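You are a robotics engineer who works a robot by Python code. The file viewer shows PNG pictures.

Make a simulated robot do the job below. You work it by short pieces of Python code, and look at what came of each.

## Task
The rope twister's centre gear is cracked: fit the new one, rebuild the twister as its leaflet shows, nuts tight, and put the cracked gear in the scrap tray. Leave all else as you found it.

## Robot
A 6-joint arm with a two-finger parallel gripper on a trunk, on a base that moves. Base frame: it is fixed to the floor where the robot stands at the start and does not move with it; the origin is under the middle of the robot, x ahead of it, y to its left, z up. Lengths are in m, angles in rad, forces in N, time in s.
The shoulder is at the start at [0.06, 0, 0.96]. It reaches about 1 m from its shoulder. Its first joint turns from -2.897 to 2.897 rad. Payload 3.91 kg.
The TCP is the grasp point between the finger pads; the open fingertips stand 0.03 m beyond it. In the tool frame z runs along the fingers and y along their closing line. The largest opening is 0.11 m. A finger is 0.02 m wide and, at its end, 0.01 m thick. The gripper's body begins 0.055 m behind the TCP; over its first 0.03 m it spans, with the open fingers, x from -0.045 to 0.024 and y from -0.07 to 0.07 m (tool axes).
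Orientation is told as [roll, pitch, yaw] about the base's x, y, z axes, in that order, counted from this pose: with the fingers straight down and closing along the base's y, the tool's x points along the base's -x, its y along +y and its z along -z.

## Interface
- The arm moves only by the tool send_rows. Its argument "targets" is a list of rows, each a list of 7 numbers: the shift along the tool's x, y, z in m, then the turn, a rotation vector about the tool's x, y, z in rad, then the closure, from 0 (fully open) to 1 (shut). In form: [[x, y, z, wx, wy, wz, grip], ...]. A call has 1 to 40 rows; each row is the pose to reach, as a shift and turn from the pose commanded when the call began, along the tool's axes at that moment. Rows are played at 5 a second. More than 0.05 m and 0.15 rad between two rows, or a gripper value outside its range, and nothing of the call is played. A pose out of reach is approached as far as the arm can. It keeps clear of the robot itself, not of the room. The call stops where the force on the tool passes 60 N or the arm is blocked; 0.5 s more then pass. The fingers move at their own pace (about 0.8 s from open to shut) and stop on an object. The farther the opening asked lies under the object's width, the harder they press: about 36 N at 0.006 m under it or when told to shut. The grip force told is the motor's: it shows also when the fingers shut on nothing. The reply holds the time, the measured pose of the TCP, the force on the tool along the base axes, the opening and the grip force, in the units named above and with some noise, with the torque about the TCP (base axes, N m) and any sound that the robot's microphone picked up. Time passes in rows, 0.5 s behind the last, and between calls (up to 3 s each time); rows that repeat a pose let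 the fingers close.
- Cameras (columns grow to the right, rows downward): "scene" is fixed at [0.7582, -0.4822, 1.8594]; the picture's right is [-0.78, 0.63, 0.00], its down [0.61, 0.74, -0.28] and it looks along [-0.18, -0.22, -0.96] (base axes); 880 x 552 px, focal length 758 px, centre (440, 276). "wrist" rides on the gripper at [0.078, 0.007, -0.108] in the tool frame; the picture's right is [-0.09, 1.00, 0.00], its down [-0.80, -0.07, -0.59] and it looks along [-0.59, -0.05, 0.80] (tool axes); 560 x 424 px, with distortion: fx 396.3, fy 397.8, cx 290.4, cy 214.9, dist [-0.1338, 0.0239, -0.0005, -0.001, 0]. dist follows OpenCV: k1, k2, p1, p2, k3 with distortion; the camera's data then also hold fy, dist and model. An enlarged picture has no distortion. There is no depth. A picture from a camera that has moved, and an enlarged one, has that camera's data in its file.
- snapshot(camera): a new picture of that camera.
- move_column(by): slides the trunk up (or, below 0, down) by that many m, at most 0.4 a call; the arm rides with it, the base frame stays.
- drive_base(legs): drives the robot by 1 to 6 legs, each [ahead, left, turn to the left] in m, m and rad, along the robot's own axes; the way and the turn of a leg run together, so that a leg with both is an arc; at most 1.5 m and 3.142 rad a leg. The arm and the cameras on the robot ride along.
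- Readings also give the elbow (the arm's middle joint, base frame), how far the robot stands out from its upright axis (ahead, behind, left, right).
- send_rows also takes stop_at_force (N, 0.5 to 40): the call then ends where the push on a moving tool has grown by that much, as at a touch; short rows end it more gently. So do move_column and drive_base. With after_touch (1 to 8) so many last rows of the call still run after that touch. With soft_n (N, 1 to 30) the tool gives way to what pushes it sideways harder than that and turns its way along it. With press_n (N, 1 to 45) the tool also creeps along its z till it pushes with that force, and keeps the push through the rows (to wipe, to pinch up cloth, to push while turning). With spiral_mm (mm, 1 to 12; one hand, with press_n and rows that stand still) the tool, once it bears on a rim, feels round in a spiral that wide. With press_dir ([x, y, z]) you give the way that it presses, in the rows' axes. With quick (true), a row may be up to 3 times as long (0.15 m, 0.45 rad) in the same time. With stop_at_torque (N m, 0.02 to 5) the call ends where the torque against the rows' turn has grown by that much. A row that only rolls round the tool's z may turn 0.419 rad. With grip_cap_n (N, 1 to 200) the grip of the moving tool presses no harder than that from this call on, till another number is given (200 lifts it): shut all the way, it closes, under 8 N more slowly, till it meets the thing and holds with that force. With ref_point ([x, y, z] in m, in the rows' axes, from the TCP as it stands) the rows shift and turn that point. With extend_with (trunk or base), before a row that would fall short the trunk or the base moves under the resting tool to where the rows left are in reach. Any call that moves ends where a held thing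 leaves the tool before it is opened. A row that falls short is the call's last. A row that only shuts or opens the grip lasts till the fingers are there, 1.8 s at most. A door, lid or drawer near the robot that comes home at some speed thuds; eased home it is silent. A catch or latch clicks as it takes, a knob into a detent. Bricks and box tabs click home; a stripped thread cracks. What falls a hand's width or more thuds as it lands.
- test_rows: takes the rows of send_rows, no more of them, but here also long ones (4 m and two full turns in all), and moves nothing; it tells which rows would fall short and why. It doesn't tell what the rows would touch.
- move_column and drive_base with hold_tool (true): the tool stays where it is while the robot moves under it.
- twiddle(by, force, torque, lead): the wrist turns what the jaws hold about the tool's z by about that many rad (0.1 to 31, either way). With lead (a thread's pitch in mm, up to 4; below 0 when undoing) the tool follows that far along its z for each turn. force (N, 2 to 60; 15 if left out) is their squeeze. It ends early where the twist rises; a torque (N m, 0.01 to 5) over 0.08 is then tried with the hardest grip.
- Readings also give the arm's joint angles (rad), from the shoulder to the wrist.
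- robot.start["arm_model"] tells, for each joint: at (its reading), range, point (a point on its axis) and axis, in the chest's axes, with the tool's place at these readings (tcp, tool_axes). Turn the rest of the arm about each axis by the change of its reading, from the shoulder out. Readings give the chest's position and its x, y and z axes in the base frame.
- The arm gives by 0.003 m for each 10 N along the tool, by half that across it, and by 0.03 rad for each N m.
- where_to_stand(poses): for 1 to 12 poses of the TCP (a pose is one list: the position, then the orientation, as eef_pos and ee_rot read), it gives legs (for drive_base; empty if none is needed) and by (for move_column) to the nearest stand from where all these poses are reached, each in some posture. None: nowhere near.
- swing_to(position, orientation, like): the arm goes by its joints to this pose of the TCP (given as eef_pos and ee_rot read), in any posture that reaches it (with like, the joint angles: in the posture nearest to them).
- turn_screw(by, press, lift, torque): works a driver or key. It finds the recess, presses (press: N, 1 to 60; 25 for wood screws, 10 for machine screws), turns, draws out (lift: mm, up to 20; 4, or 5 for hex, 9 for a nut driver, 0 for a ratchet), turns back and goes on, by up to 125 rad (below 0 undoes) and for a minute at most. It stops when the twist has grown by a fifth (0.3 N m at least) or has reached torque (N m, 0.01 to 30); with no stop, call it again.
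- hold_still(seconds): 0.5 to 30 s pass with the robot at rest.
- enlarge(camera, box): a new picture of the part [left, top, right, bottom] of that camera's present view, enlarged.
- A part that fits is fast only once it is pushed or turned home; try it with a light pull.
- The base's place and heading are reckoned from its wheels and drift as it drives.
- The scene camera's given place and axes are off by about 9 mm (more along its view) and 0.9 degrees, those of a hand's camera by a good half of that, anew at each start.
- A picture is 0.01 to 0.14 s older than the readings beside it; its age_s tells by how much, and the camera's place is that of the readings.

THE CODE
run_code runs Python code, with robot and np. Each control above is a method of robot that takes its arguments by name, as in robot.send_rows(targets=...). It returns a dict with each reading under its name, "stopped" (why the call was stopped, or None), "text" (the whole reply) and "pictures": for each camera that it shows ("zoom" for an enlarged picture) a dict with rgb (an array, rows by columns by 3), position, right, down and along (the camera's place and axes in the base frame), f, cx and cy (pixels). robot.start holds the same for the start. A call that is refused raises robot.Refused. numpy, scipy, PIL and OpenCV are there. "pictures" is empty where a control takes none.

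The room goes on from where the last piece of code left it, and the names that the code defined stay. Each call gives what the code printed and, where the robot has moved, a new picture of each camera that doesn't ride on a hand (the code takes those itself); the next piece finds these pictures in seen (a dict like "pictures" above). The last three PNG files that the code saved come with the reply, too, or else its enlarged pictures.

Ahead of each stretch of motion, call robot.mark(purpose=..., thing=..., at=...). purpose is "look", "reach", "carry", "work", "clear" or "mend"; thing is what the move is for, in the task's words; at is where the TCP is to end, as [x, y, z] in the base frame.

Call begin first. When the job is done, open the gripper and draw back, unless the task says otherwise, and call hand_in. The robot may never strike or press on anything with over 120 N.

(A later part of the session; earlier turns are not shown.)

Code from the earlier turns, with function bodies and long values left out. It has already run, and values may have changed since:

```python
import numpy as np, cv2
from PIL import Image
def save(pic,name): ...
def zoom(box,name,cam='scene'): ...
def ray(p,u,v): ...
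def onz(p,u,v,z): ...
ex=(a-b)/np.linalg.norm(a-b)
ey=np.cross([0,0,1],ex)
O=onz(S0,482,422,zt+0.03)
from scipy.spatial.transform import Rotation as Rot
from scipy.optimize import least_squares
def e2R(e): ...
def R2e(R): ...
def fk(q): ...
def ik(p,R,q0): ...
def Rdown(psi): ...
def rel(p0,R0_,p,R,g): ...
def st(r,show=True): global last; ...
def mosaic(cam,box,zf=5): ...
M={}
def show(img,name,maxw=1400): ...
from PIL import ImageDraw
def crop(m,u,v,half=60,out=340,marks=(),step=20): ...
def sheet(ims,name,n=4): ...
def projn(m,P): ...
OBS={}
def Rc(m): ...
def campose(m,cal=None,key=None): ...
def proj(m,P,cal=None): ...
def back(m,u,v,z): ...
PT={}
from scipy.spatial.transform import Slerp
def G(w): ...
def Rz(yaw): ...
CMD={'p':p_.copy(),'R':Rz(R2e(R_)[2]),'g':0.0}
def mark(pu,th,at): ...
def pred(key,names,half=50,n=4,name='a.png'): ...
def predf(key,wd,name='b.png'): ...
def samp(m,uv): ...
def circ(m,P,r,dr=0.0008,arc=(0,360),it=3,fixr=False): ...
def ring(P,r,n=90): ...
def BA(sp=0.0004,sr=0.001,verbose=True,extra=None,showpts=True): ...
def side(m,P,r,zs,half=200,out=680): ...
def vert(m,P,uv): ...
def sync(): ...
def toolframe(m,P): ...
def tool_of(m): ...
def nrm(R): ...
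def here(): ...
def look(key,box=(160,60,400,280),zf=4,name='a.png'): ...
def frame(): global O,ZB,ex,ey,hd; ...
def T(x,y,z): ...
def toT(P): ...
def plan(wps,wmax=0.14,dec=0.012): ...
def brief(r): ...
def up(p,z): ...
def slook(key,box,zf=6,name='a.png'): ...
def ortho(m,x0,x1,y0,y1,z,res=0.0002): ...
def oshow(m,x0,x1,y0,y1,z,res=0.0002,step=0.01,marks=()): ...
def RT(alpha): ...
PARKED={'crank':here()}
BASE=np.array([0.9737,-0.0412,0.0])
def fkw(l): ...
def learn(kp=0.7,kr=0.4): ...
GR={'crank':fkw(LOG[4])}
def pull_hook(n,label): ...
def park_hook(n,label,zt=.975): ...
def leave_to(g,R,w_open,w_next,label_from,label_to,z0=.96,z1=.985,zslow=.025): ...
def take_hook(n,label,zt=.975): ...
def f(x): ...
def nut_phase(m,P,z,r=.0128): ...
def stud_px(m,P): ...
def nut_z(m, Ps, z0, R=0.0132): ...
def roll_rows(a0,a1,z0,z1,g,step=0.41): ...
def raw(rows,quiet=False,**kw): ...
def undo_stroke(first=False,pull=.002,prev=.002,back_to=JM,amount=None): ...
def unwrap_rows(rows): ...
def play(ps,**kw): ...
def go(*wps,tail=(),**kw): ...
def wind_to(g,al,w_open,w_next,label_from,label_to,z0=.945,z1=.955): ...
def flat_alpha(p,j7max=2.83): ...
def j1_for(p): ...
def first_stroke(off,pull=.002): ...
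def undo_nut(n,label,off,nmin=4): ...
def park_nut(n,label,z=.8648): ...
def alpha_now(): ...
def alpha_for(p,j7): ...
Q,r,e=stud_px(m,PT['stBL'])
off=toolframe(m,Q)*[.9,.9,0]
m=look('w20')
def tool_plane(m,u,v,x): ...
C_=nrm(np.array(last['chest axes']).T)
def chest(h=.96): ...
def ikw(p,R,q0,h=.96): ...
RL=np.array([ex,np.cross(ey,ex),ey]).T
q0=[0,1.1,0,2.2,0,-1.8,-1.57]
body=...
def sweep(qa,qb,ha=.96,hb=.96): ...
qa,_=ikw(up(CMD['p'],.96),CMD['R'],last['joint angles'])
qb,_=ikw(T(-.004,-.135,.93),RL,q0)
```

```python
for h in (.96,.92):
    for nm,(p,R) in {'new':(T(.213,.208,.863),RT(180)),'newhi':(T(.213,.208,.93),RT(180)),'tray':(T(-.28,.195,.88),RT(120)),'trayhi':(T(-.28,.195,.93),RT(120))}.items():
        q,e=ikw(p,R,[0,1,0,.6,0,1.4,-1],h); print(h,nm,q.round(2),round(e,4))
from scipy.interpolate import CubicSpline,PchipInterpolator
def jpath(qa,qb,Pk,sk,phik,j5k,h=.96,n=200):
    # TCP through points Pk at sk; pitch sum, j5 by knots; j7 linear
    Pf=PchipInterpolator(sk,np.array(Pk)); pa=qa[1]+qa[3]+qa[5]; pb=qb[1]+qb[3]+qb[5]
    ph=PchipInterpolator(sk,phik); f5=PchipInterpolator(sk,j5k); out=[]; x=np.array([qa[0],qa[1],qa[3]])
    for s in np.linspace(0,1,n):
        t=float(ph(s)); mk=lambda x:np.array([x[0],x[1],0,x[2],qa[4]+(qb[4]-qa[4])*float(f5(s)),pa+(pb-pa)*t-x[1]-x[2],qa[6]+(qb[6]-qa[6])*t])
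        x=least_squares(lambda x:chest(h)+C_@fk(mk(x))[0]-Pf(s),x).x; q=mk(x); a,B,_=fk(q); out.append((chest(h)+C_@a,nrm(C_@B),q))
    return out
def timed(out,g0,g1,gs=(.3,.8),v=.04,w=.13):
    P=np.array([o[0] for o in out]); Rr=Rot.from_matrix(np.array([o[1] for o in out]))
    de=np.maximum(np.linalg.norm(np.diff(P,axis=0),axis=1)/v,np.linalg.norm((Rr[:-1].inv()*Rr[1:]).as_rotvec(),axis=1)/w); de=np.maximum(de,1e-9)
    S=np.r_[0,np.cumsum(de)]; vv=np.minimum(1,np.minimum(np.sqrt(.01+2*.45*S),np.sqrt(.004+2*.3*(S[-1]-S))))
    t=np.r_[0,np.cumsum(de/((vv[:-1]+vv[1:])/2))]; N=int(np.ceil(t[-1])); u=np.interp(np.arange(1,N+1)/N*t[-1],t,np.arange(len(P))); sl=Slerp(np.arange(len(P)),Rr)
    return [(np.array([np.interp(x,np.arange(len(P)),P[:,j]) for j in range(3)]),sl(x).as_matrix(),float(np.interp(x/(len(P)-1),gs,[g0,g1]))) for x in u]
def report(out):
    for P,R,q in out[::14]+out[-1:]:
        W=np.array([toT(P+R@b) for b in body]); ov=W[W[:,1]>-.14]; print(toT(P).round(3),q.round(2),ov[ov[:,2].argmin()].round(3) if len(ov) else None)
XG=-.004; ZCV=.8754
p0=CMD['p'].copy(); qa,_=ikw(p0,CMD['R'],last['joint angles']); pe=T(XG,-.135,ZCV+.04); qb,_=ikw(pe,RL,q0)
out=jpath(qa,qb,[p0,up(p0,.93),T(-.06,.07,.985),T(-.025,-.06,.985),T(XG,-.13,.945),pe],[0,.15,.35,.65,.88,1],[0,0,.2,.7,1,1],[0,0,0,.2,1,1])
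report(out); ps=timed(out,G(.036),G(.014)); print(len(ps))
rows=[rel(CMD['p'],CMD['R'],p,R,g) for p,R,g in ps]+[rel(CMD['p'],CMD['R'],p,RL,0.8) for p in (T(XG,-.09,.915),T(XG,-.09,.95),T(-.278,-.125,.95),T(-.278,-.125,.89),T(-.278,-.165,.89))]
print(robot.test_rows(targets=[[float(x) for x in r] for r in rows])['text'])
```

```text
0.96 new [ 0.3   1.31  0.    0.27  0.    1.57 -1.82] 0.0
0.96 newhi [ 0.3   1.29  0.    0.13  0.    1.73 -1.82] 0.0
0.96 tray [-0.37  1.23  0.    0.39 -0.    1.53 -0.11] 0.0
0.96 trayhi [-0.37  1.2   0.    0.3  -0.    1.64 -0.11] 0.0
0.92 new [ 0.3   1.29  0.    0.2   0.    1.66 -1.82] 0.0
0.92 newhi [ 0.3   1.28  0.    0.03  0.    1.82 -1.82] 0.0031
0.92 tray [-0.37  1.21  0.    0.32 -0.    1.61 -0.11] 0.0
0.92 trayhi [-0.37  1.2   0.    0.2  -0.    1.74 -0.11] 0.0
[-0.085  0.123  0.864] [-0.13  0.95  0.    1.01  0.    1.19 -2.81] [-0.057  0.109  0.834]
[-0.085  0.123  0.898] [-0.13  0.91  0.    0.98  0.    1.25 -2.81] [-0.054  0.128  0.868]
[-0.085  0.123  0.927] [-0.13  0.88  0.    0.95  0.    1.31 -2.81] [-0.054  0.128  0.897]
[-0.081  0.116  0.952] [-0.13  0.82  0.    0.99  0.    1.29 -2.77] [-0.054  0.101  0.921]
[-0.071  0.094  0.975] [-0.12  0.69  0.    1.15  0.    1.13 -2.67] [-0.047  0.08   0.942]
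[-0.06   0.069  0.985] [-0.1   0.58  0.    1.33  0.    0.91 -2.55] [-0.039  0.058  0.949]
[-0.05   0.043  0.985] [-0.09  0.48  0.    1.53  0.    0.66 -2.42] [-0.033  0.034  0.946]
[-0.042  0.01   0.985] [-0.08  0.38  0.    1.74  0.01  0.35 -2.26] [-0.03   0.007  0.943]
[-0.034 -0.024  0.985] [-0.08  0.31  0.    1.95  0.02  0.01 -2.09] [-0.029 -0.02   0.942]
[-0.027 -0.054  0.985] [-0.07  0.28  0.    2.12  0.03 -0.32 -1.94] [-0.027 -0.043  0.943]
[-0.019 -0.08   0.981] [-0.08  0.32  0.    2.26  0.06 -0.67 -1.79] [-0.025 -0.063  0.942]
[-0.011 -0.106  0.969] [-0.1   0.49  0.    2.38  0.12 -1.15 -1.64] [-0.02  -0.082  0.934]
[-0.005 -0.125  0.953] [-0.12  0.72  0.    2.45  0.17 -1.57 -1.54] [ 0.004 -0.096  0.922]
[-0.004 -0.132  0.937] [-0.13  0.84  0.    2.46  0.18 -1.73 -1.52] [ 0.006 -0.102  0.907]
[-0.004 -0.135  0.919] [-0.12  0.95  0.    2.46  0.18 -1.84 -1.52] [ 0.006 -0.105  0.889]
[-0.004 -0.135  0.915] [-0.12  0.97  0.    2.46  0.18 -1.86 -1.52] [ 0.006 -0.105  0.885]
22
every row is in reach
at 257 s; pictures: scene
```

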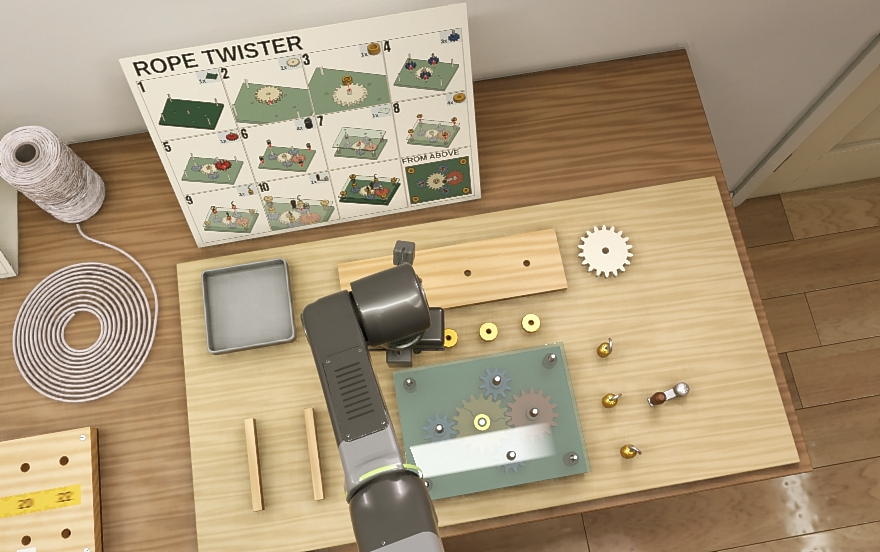

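```python
pe=T(XG,-.130,ZCV+.03); qb,_=ikw(pe,RL,q0)
out=jpath(qa,qb,[p0,up(p0,.93),T(-.06,.07,.98),T(-.025,-.06,.98),T(XG,-.126,.94),pe],[0,.15,.35,.65,.88,1],[0,0,.2,.7,1,1],[0,0,0,0,1,1])
ps=timed(out,G(.036),G(.016))
assert 'every row' in robot.test_rows(targets=[[float(x) for x in rel(CMD['p'],CMD['R'],p,R,g)] for p,R,g in ps])['text']
mark('clear','back left nut',p0); play([(p0,CMD['R'],G(.036))])
mark('reach','cover',T(XG,-.130,ZCV)); play(ps); print(last['joint angles'])
assert last['joint angles'][5]<-1 and not last['stopped']
r=st(robot.move_column(by=-0.03),False); CMD['p']=CMD['p']-[0,0,.03]; brief(r); print(r['trunk travel left (down, up)'],r['chest position'],r['eef_pos'],here()[0])
m=look('w21',box=(60,0,520,290),zf=3)
```

```text
t 258.1 T [-0.0848  0.1217  0.8637] rot [-0.0004 -0.0041  0.9478] err(T) mm [ 0.3 -1.6 -0.8] rerr [ 3.1 -2.7 -0.8] F [-0.2, -0.1, 0.2] Tq [0.02, 0.0, -0.03] w 0.0357 gf 0.0 stop None
   >> mean force: [0.06, 0.1, -0.05]
t 262.9 T [-0.0049 -0.1311  0.9038] rot [-1.5711 -0.0033 -0.4646] err(T) mm [-0.9 -1.1 -1.6] rerr [-1.7 -2.8 -2.8] F [-0.3, -0.8, 0.4] Tq [0.01, 0.03, 0.01] w 0.0155 gf 0.0 stop None
[-0.129, 1.023, 0.0, 2.435, 0.185, -1.883, -1.51]
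t 264.0 T [-0.0042 -0.1306  0.8742] rot [-1.5732 -0.003  -0.4667] err(T) mm [-0.2 -0.6 -1.2] rerr [-3.5 -1.6 -4.9] F [0.6, 0.1, 0.1] Tq [-0.04, 0.03, 0.03] w 0.0155 gf 0.0 stop None
[-0.345, 0.195] [0.9731, -0.0428, 0.9291] [0.7453, -0.4248, 0.8742] [ 0.7469 -0.4249  0.8742]
at 264 s; pictures: scene, a.png
```

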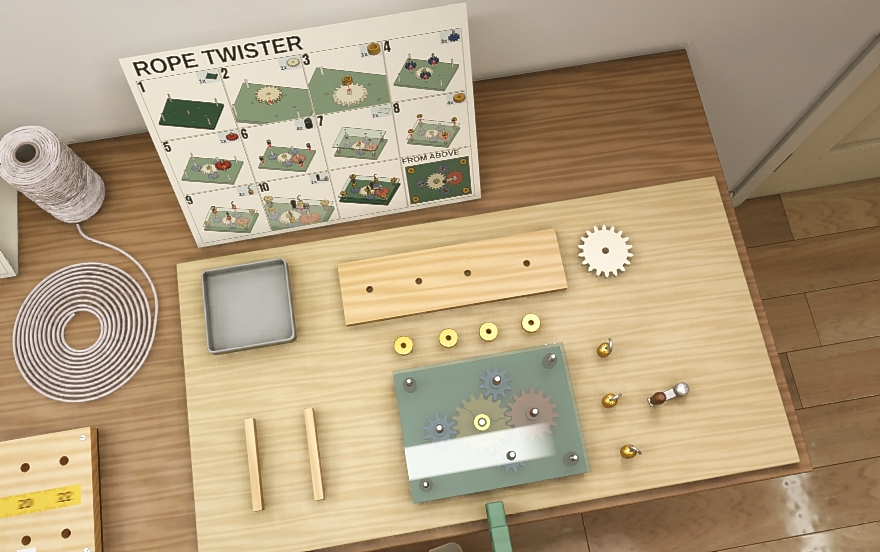

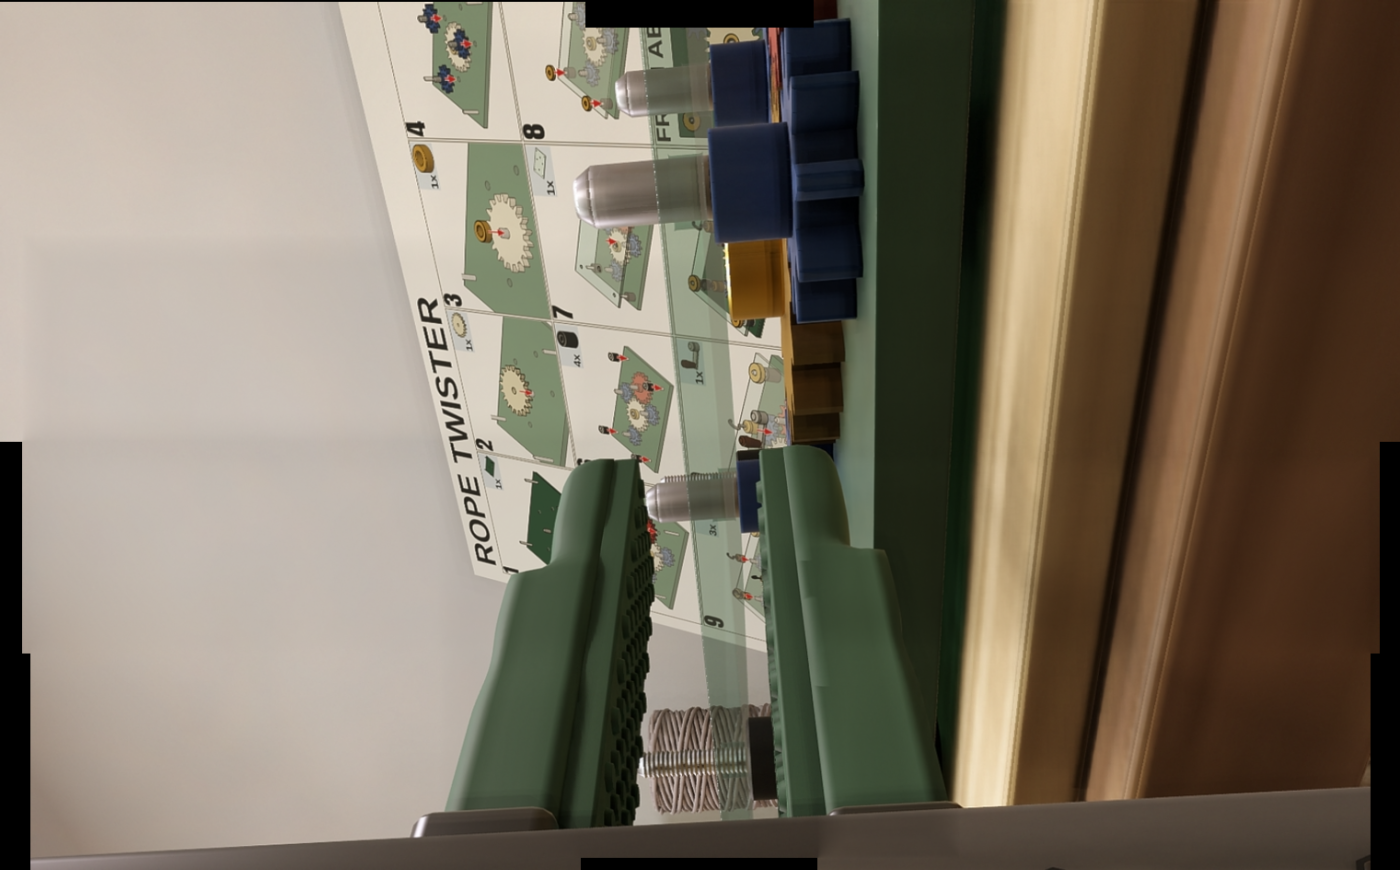

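```python
m=look('w22',box=(220,0,420,280),zf=6,name=None)
def sideview(m,x0,x1,z0,z1,y,res=.0001,step=.005):
    xs=np.arange(x0,x1,res); zs=np.arange(z1,z0,-res); X,Z_=np.meshgrid(xs,zs)
    P=O+X[...,None]*ex+y*ey+Z_[...,None]*np.array([0,0,1.]); uv=proj(m,P).astype(np.float32)
    im=Image.fromarray(cv2.remap(m['rgb'],uv[...,0],uv[...,1],cv2.INTER_CUBIC)); d=ImageDraw.Draw(im); W,H=im.size
    for t in np.arange(np.ceil(x0/step/2),x1/step/2)*step*2:
        x=(t-x0)/res; d.line([x,0,x,8],fill=(255,0,0)); d.line([x,H-8,x,H],fill=(255,0,0)); d.text((x+1,8),'%g'%round(t*1e3,1),fill=(255,0,0))
    for t in np.arange(np.ceil(z0/step),z1/step)*step:
        yy=(z1-t)/res; d.line([0,yy,8,yy],fill=(255,0,0)); d.line([W-8,yy,W,yy],fill=(255,0,0)); d.text((9,yy-5),'%g'%round(t*1e3,1),fill=(255,0,0))
        for xx in range(100,W,100): d.line([xx-2,yy,xx+2,yy],fill=(255,0,0))
    return np.array(im)
show(sideview(m,-.06,.06,.825,.90,-.085),'a.png')
show(sideview(m,-.06,.07,.835,.90,0.0),'b.png')
show(sideview(m,-.04,.07,.835,.90,-.049),'c.png')
S=slook('s4',[380,300,720,552],6,None)
```

```text
at 264 s; pictures: a.png, b.png, c.png
```

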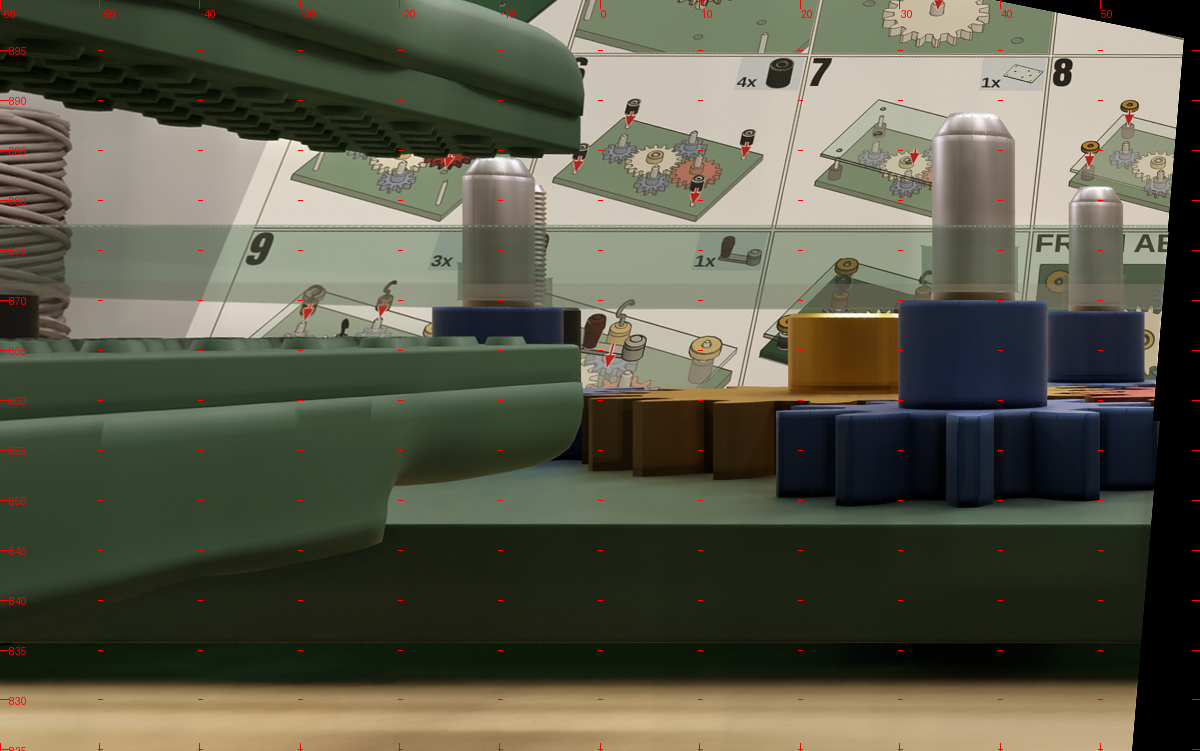

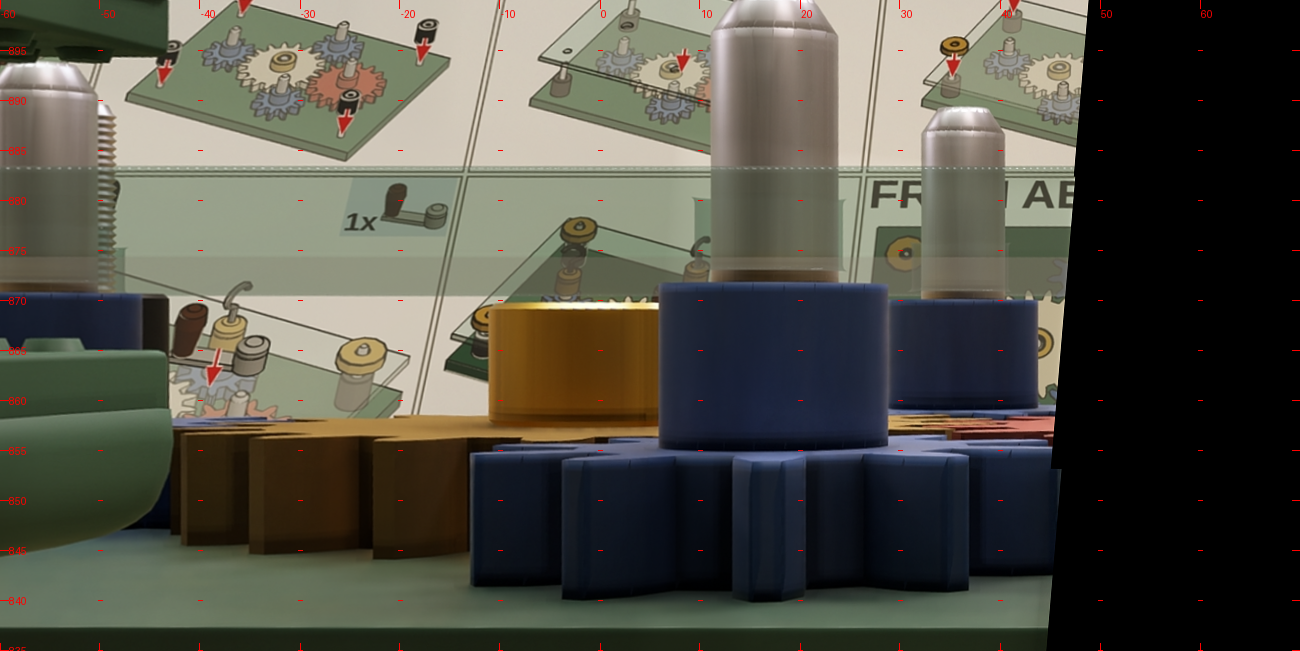

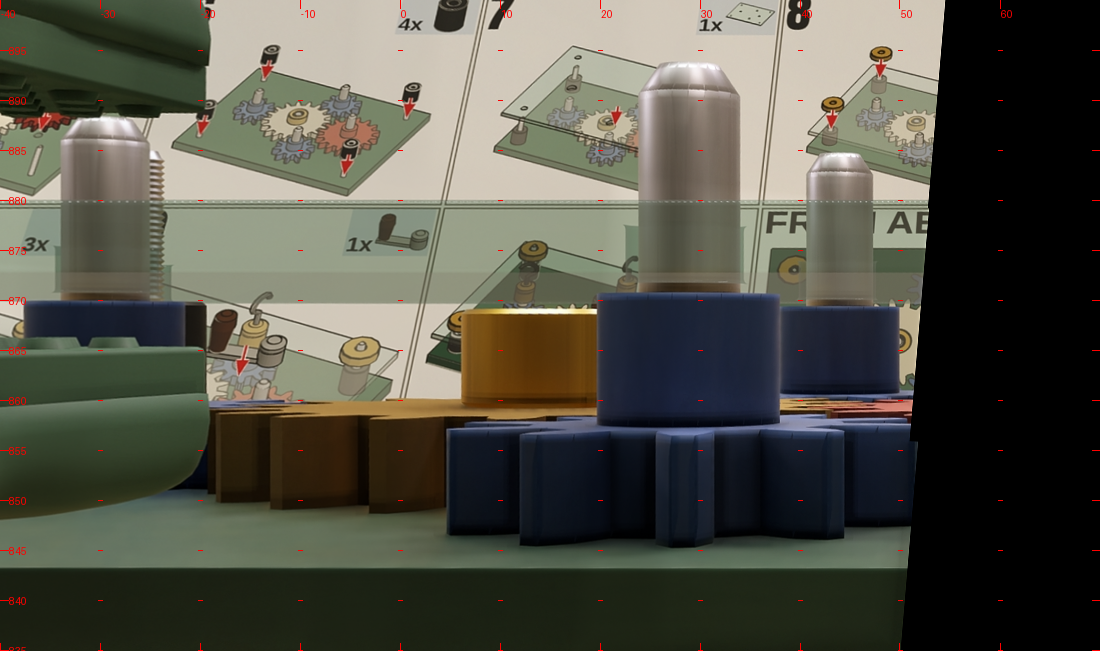

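```python
learn(1,.7)
ZCV=.8747
gc=T(XG,-.090,ZCV); mark('reach','cover',gc)
go(dict(p=gc,R=RL,v=.015))
play([(CMD['p'],RL,1.0)]); GR['cover']=here()
S=slook('s5',[380,330,600,530],6,None)
mark('carry','cover',T(XG,-.09,ZCV+.034))
go(dict(p=gc+[0,0,.009],v=.003),stop_at_force=12)
m=look('w23',box=(220,0,420,280),zf=4,name=None)
show(sideview(m,-.06,.06,.835,.91,-.049),'a.png')
S=slook('s6',[380,330,600,530],6,None); show(oshow(S,-.115,.135,-.10,.095,.887),'b.png')
```

```text
t 265.2 T [-0.0044 -0.0896  0.8751] rot [-1.5755 -0.0023 -0.4654] err(T) mm [-0.4  0.4  0.4] rerr [-5.3  0.  -3.5] F [-0.9, 0.3, -0.1] Tq [-0.02, -0.02, 0.01] w 0.0155 gf 0.1 stop None
t 265.9 T [-0.0046 -0.0901  0.8753] rot [-1.5733 -0.002  -0.4565] err(T) mm [-0.6 -0.1  0.6] rerr [-3.1 -0.7  5.3] F [-0.1, 0.7, 1.8] Tq [0.05, 0.0, 0.07] w 0.0055 gf 35.5 stop None
   >> mean force: [0.08, 0.06, 0.96]
t 267.0 T [-0.0039 -0.0903  0.8825] rot [-1.5638 -0.0035 -0.4571] err(T) mm [ 0.1 -0.3 -1.2] rerr [ 4.8 -6.2  4.7] F [0.2, 0.5, -2.8] Tq [0.19, -0.14, 0.02] w 0.0055 gf 36.2 stop None
at 267 s; pictures: scene, a.png, b.png
```

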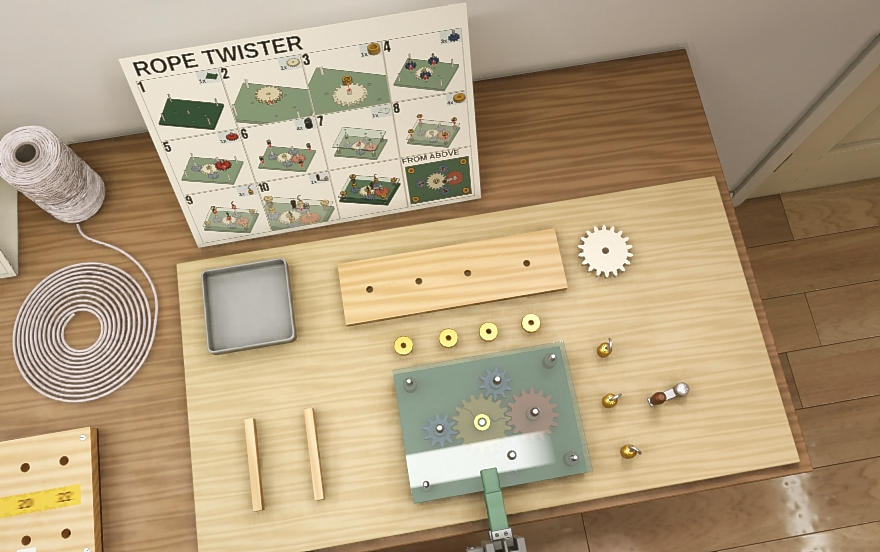

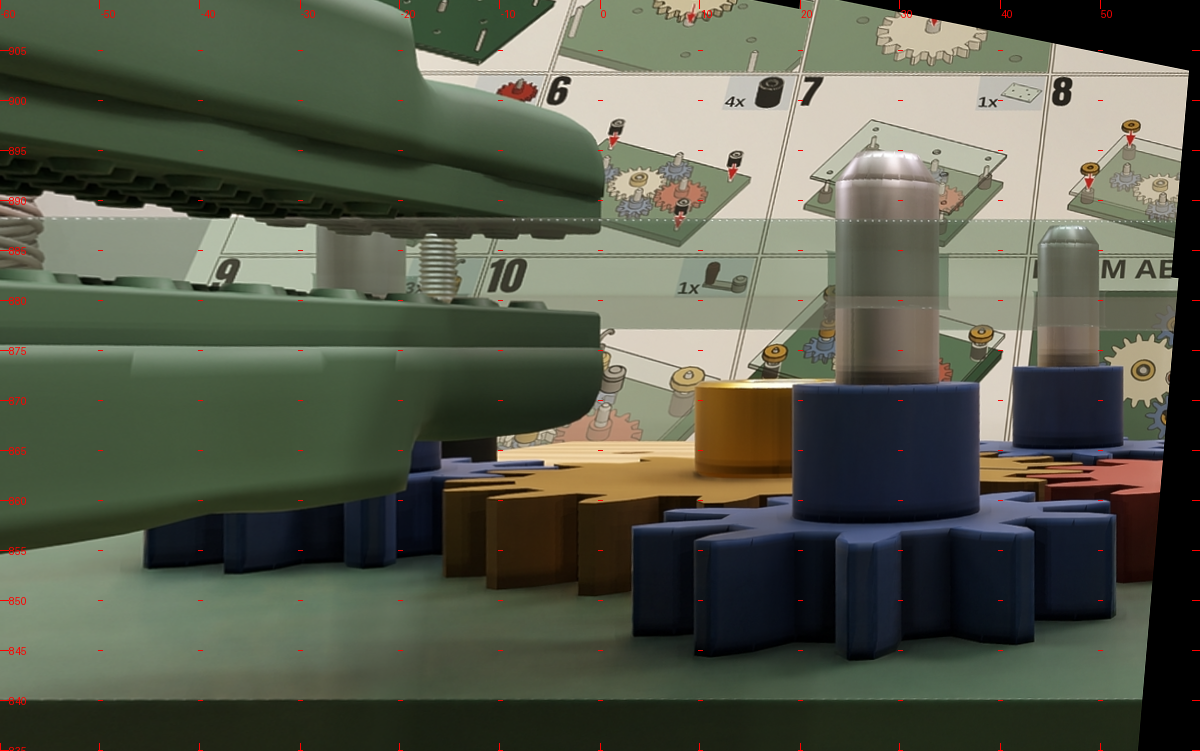

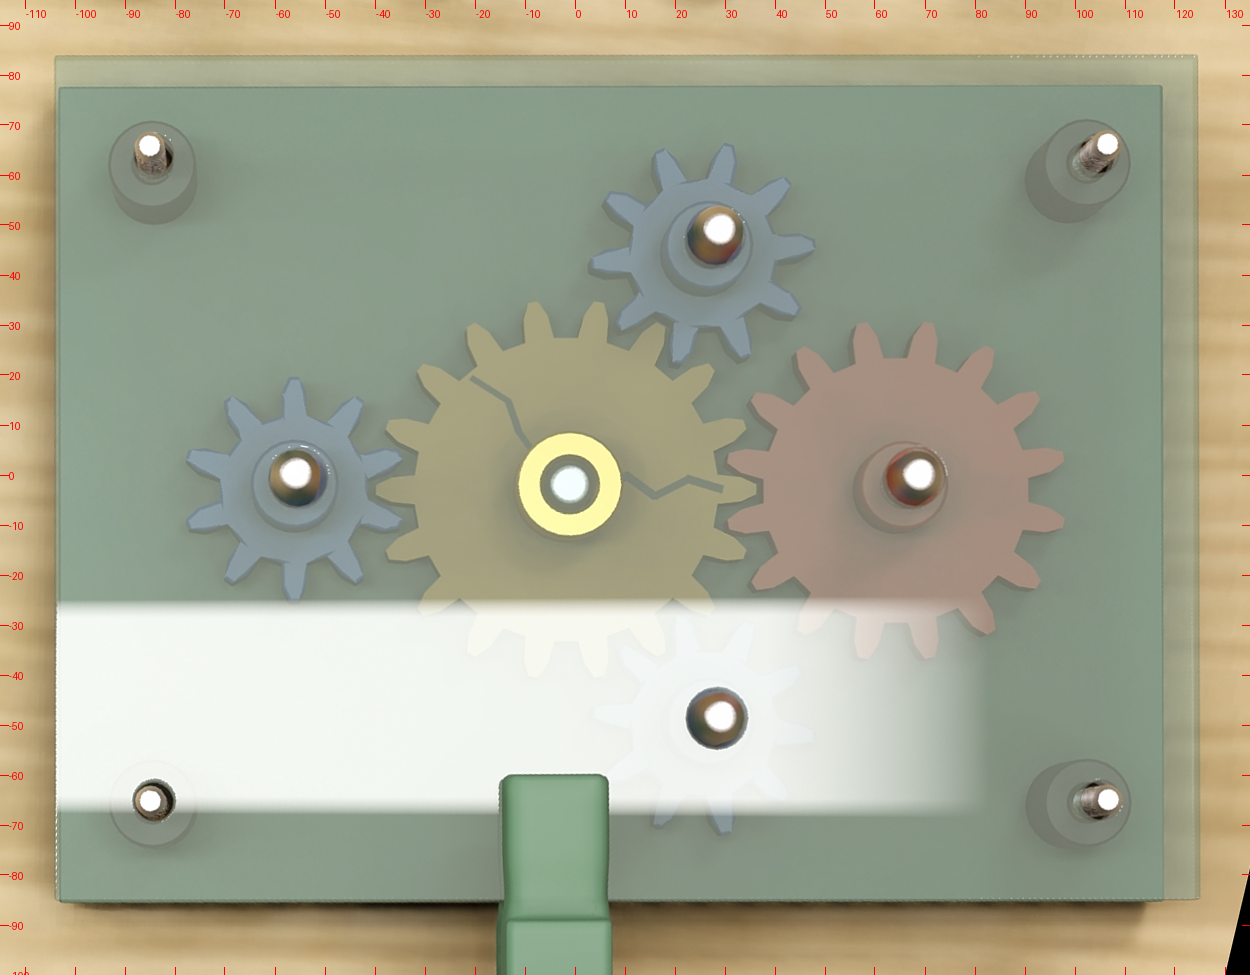

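```python
RLu=Rot.from_rotvec(ex*0.007).as_matrix()@RL   # nose up a little against the sag
print(RLu[:,2])
pr=T(-.278,-.125,.850); mark('carry','cover',pr)
go(dict(p=gc+[0,0,.028],R=RLu,v=.007),dict(p=gc+[0,0,.046],v=.015,r=.008),dict(p=T(-.07,-.12,.921),v=.035,r=.03),dict(p=T(-.278,-.125,.918),v=.04,r=.025),dict(p=up(pr,.858),v=.02))
print(last['joint angles'])
m=look('w24',box=(220,0,420,280),zf=4,name=None)
show(sideview(m,-.33,-.19,.82,.885,-.06),'a.png')
```

```text
[-0.4456 -0.8952  0.007 ]
t 270.8 T [-0.279  -0.1252  0.8575] rot [-1.576   0.0004 -0.457 ] err(T) mm [-1.  -0.2 -0.5] rerr [ 1.8 -0.5  4.8] F [0.2, 0.0, -2.4] Tq [0.23, -0.13, -0.04] w 0.0055 gf 36.3 stop None
[-0.977, 0.915, 0.0, 1.97, 1.03, -1.442, -1.789]
at 271 s; pictures: scene, a.png
```

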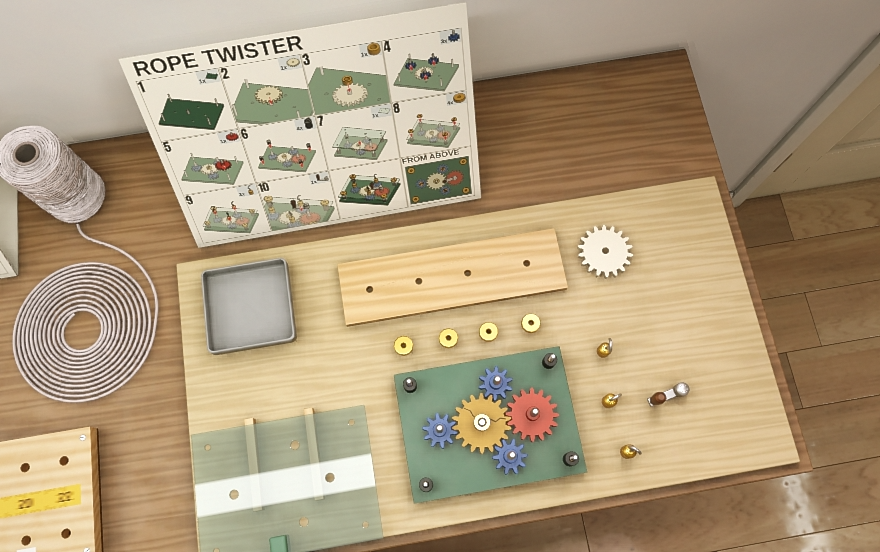

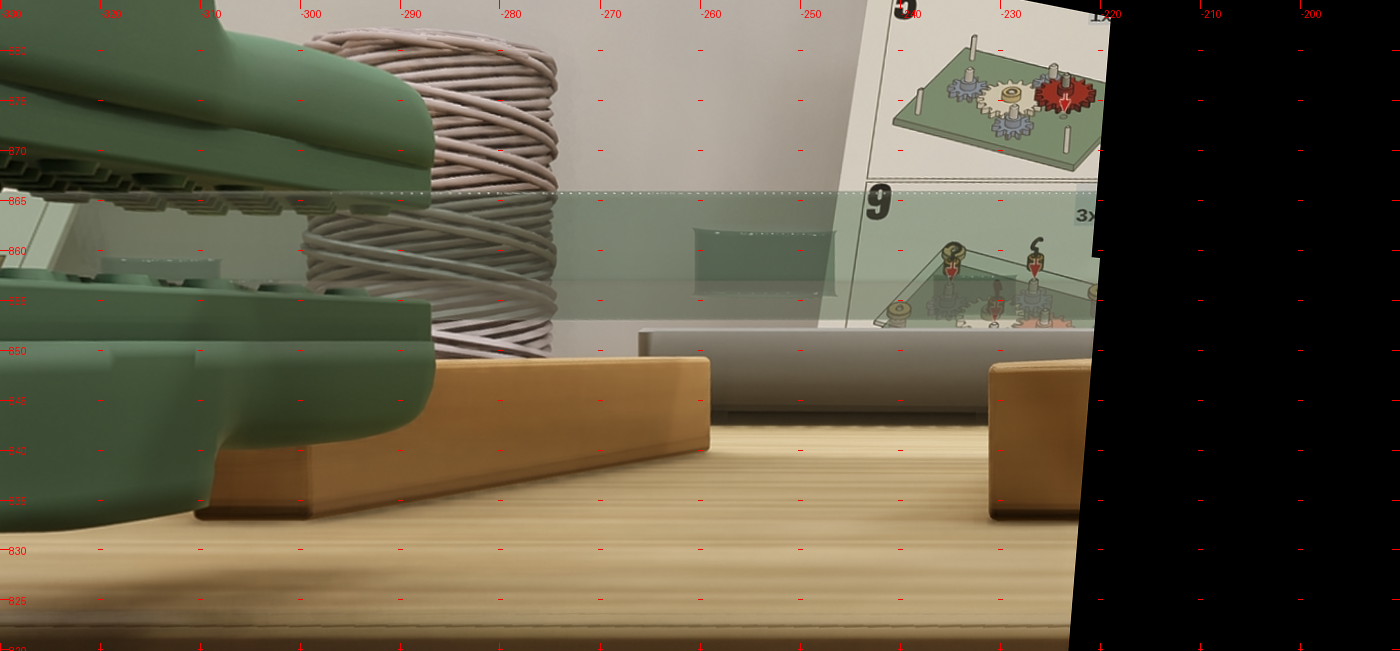

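```python
learn(.7,.0)
p=CMD['p'].copy()
go(dict(p=up(p,.8495),R=RL,v=.0015),stop_at_force=4)
PARKED['cover']=here()
m=look('w25',box=(220,0,420,280),zf=4,name=None)
show(sideview(m,-.33,-.2,.82,.885,-.06),'a.png')
S=slook('s7',[380,190,720,520],6,None); show(oshow(S,-.09,.11,-.08,.08,.8578,res=.00015),'b.png')
show(oshow(S,.16,.27,.155,.265,.842,res=.00015),'c.png')
```

```text
t 272.2 T [-0.2799 -0.1255  0.8508] rot [-1.5828 -0.0014 -0.4564] err(T) mm [-1.2 -0.4  1.3] rerr [-11.4   4.    5.4] F [0.0, -0.1, 0.9] Tq [-0.03, -0.06, -0.02] w 0.0055 gf 36.0 stop None
at 272 s; pictures: scene, a.png, b.png, c.png
```

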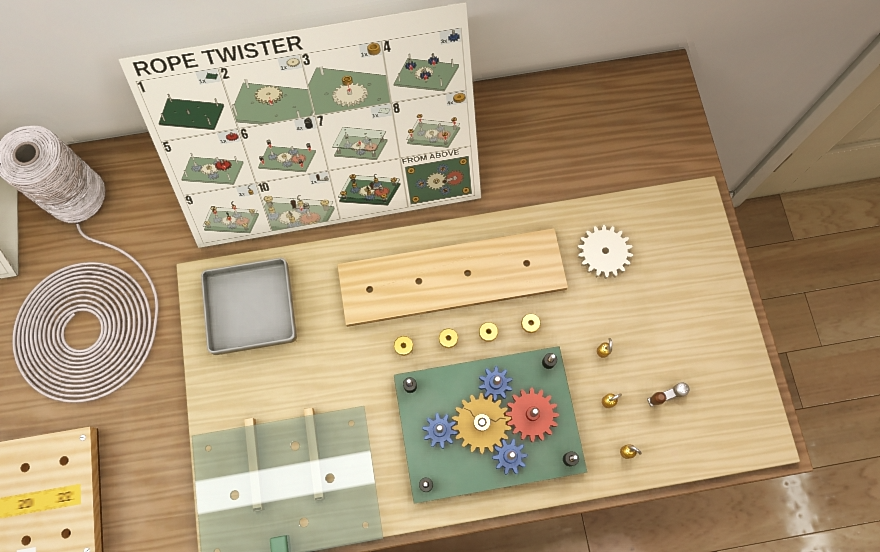

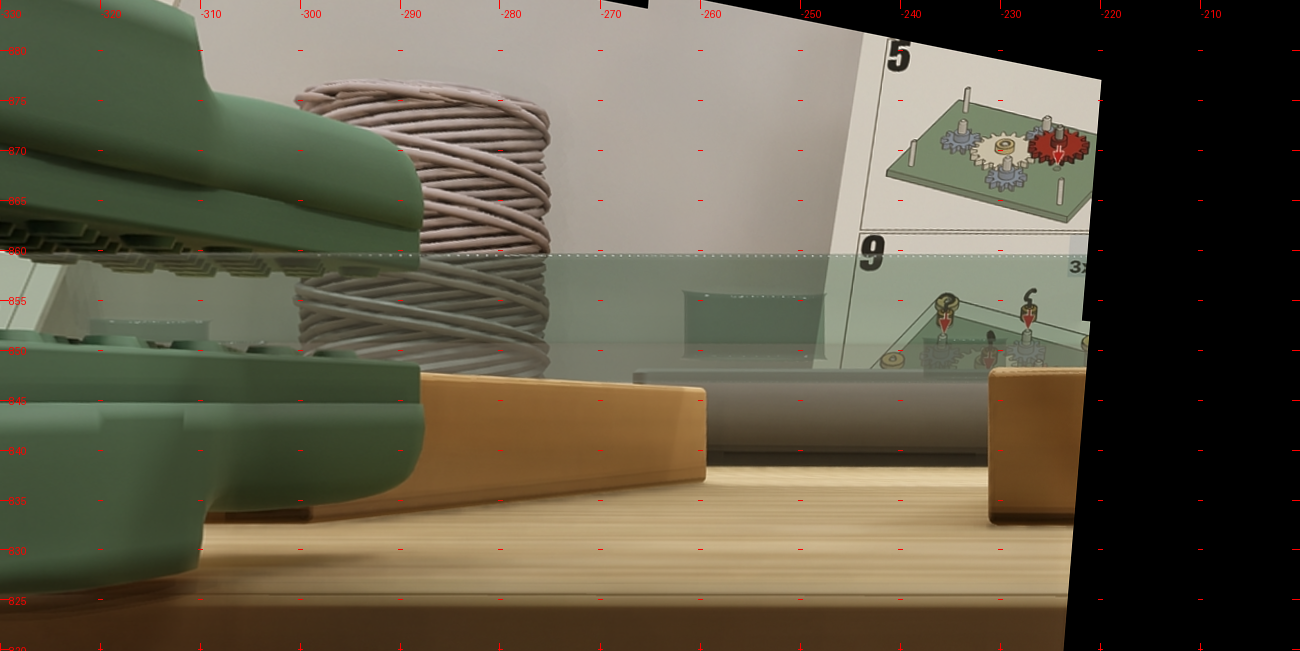

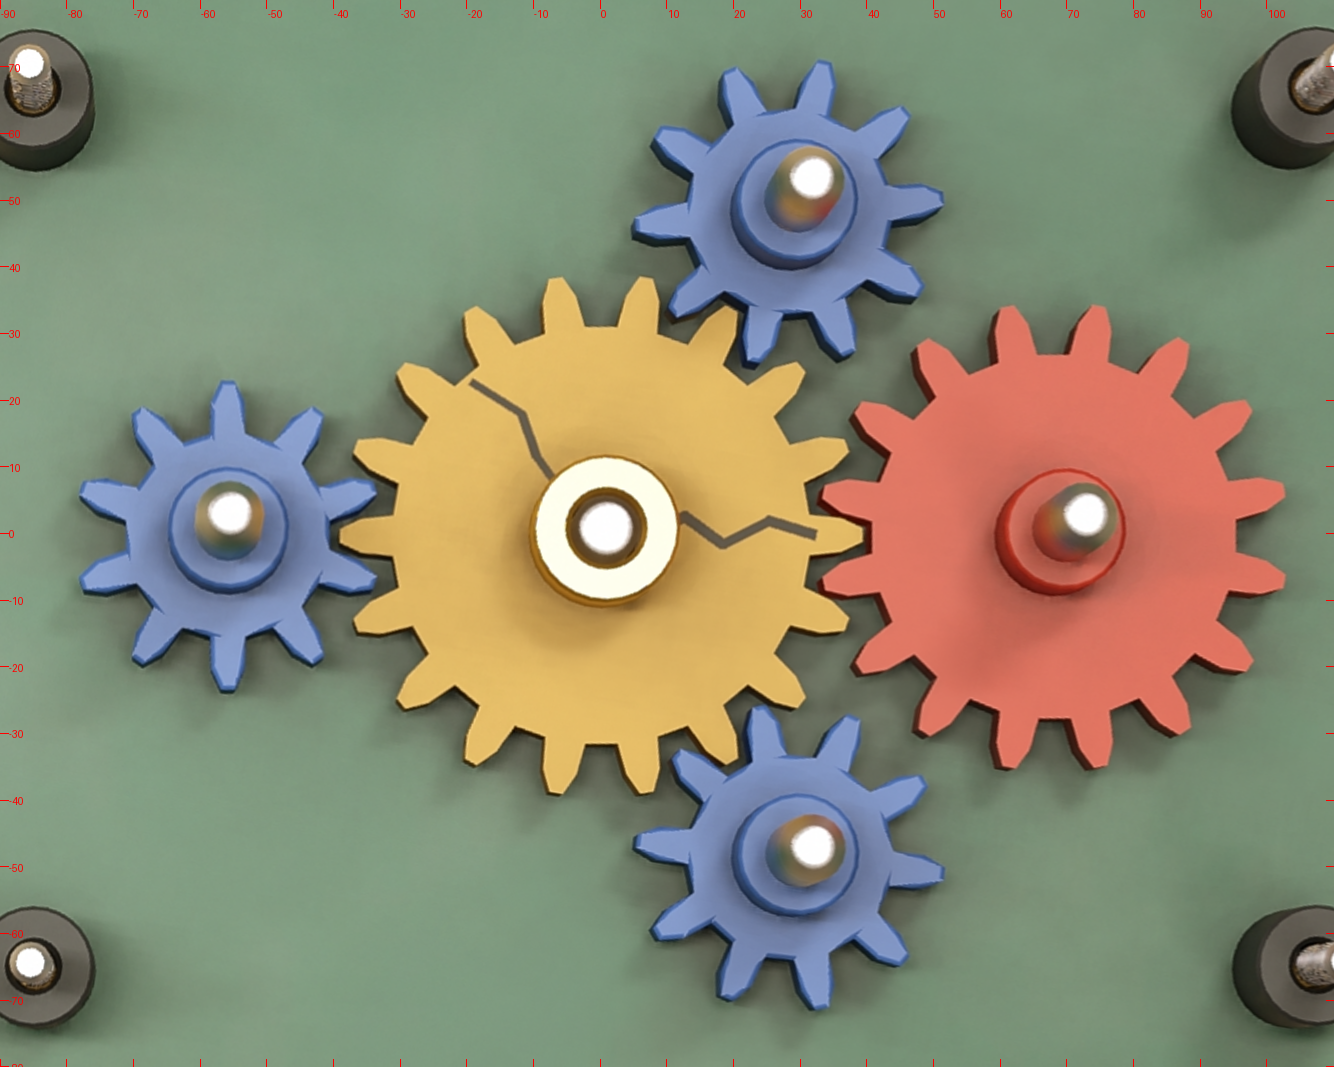

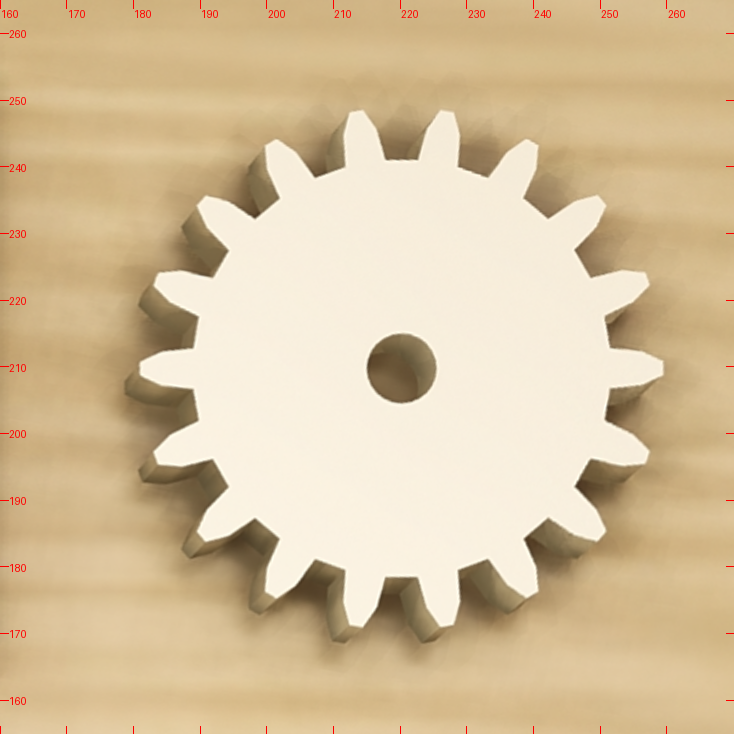

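```python
H=.93
pa=T(-.279,-.125,.8517); pb=T(-.279,-.163,.852)
qa,_=ikw(pb,RL,last['joint angles'],H)
ZCOL=.8897
pe=up(PT['pin'],ZCOL); qb,_=ikw(pe,RT(180),[0,.6,0,1.4,0,1.1,-1.5],H); print(qa,qb)
out=jpath(qa,qb,[pb,T(-.275,-.172,.89),T(-.21,-.14,.965),T(-.11,-.07,.985),T(-.015,-.008,.97),up(pe,.93),pe],[0,.1,.3,.52,.75,.88,1],[0,0,.12,.5,.95,1,1],[0,0,.7,1,1,1,1],H)
outA=[(pa+(pb-pa)*s,RL,qa) for s in np.linspace(0,1,25)[:-1]]
report(out); ps=timed(outA+out,G(.0115),G(.034),gs=(.3,.8)); print(len(ps))
print([round(float(o[2][4]),3) for o in out if abs(o[2][5])<.3][::5])
rows=[rel(CMD['p'],CMD['R'],p,R,g) for p,R,g in ps]+[rel(CMD['p'],CMD['R'],p,RT(180),0.2) for p in (T(0,0,.95),T(.06,.208,.93),T(.06,.208,.88),T(.06,.208,.92),T(.212,.21,.905),T(.212,.21,.863),T(.212,.21,.90),T(.1,.1,.96))]
print(robot.test_rows(targets=[[float(x) for x in r] for r in rows])['text'])
```

```text
[-1.0783  0.9314  0.      2.0121  1.13   -1.4867 -1.7493] [-0.0058  0.6353  0.      1.4151  0.0004  1.0898 -1.521 ]
[-0.279 -0.163  0.852] [-1.08  0.93  0.    2.01  1.13 -1.49 -1.75] [-0.269 -0.133  0.822]
[-0.276 -0.171  0.879] [-1.09  0.81  0.    2.06  1.13 -1.42 -1.75] [-0.265 -0.139  0.907]
[-0.271 -0.17   0.907] [-1.07  0.68  0.    2.12  1.06 -1.33 -1.75] [-0.26  -0.137  0.933]
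[-0.248 -0.159  0.938] [-0.94  0.58  0.    2.25  0.73 -1.3  -1.74] [-0.247 -0.129  0.906]
[-0.218 -0.144  0.962] [-0.73  0.43  0.    2.33  0.39 -1.13 -1.73] [-0.237 -0.123  0.929]
[-0.188 -0.127  0.972] [-0.56  0.29  0.    2.31  0.22 -0.84 -1.71] [-0.207 -0.11   0.937]
[-0.155 -0.103  0.98 ] [-0.4   0.18  0.    2.21  0.09 -0.41 -1.68] [-0.17  -0.093  0.94 ]
[-0.122 -0.079  0.985] [-0.29  0.15  0.    2.06  0.01  0.   -1.65] [-0.132 -0.076  0.942]
[-0.09  -0.057  0.984] [-0.21  0.2   0.    1.88  0.    0.37 -1.61] [-0.098 -0.063  0.942]
[-0.056 -0.034  0.981] [-0.13  0.31  0.    1.66  0.    0.76 -1.58] [-0.063 -0.051  0.941]
[-0.027 -0.015  0.975] [-0.06  0.43  0.    1.47  0.    1.07 -1.54] [-0.015 -0.039  0.94 ]
[-0.011 -0.006  0.966] [-0.03  0.51  0.    1.38  0.    1.19 -1.53] [-0.    -0.034  0.934]
[-0.002 -0.001  0.943] [-0.01  0.57  0.    1.36  0.    1.21 -1.52] [ 0.009 -0.031  0.912]
[ 0.    -0.     0.919] [-0.01  0.6   0.    1.38  0.    1.16 -1.52] [0.01  0.03  0.889]
[ 0.    -0.     0.895] [-0.01  0.63  0.    1.41  0.    1.1  -1.52] [0.01  0.03  0.865]
[ 0.   -0.    0.89] [-0.01  0.64  0.    1.42  0.    1.09 -1.52] [-0.01 -0.03  0.86]
22
[0.058, 0.028, 0.008, 0.0, 0.0]
every row is in reach
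at 272 s; pictures: scene
```

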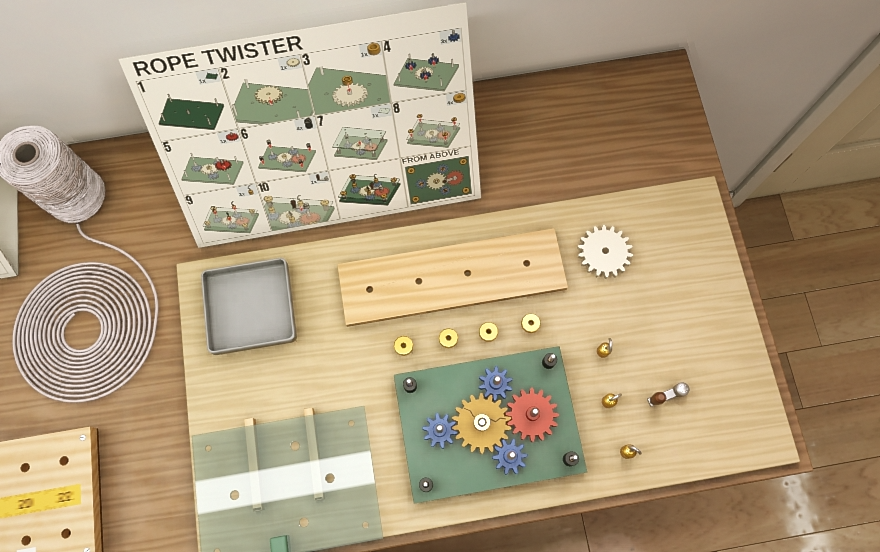

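```python
mark('clear','cover',pb)
CMD['p']=up(here()[0],CMD['p'][2])
pa=up(CMD['p'],.8517); pb=pa-ey*.038
play([(pa,RL,G(.0115))]+[(pa+(pb-pa)*s,RL,G(.0115)) for s in (.12,.45,.85,1)])
learn(1,.8)
pe=up(PT['pin'],ZCOL+.022); qa,_=ikw(CMD['p'],CMD['R'],last['joint angles'],H); qb,_=ikw(pe,RT(180),[0,.6,0,1.4,0,1.1,-1.5],H)
out=jpath(qa,qb,[CMD['p'],T(-.275,-.172,.89),T(-.21,-.14,.965),T(-.11,-.07,.985),T(-.015,-.008,.97),up(pe,.935),pe],[0,.1,.3,.52,.75,.88,1],[0,0,.12,.5,.95,1,1],[0,0,.75,1,1,1,1],H)
ps=timed(out,G(.0115),G(.034),gs=(.3,.8))
assert 'every row' in robot.test_rows(targets=[[float(x) for x in rel(CMD['p'],CMD['R'],p,R,g)] for p,R,g in ps])['text']
mark('reach','collar',up(pe,ZCOL)); play(ps); print(last['joint angles'],last['trunk travel left (down, up)'])
m=look('w26',box=(100,0,480,280),zf=4)
```

```text
t 273.7 T [-0.2795 -0.1641  0.8501] rot [-1.5739  0.0008 -0.4562] err(T) mm [ 0.3 -0.6 -1.6] rerr [-2.4  2.1  5.6] F [-0.1, 0.0, -0.3] Tq [0.02, 0.02, -0.01] w 0.0119 gf 0.1 stop None
t 278.7 T [0.0021 0.0005 0.9131] rot [ 0.002   0.002  -0.4647] err(T) mm [2.1 0.5 1.4] rerr [ 2.7  0.9 -2.8] F [0.5, 0.6, -0.3] Tq [0.01, -0.02, -0.02] w 0.0337 gf 0.1 stop None
[-0.003, 0.609, 0.0, 1.384, -0.002, 1.15, -1.52] [-0.345, 0.195]
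at 279 s; pictures: scene, a.png
```

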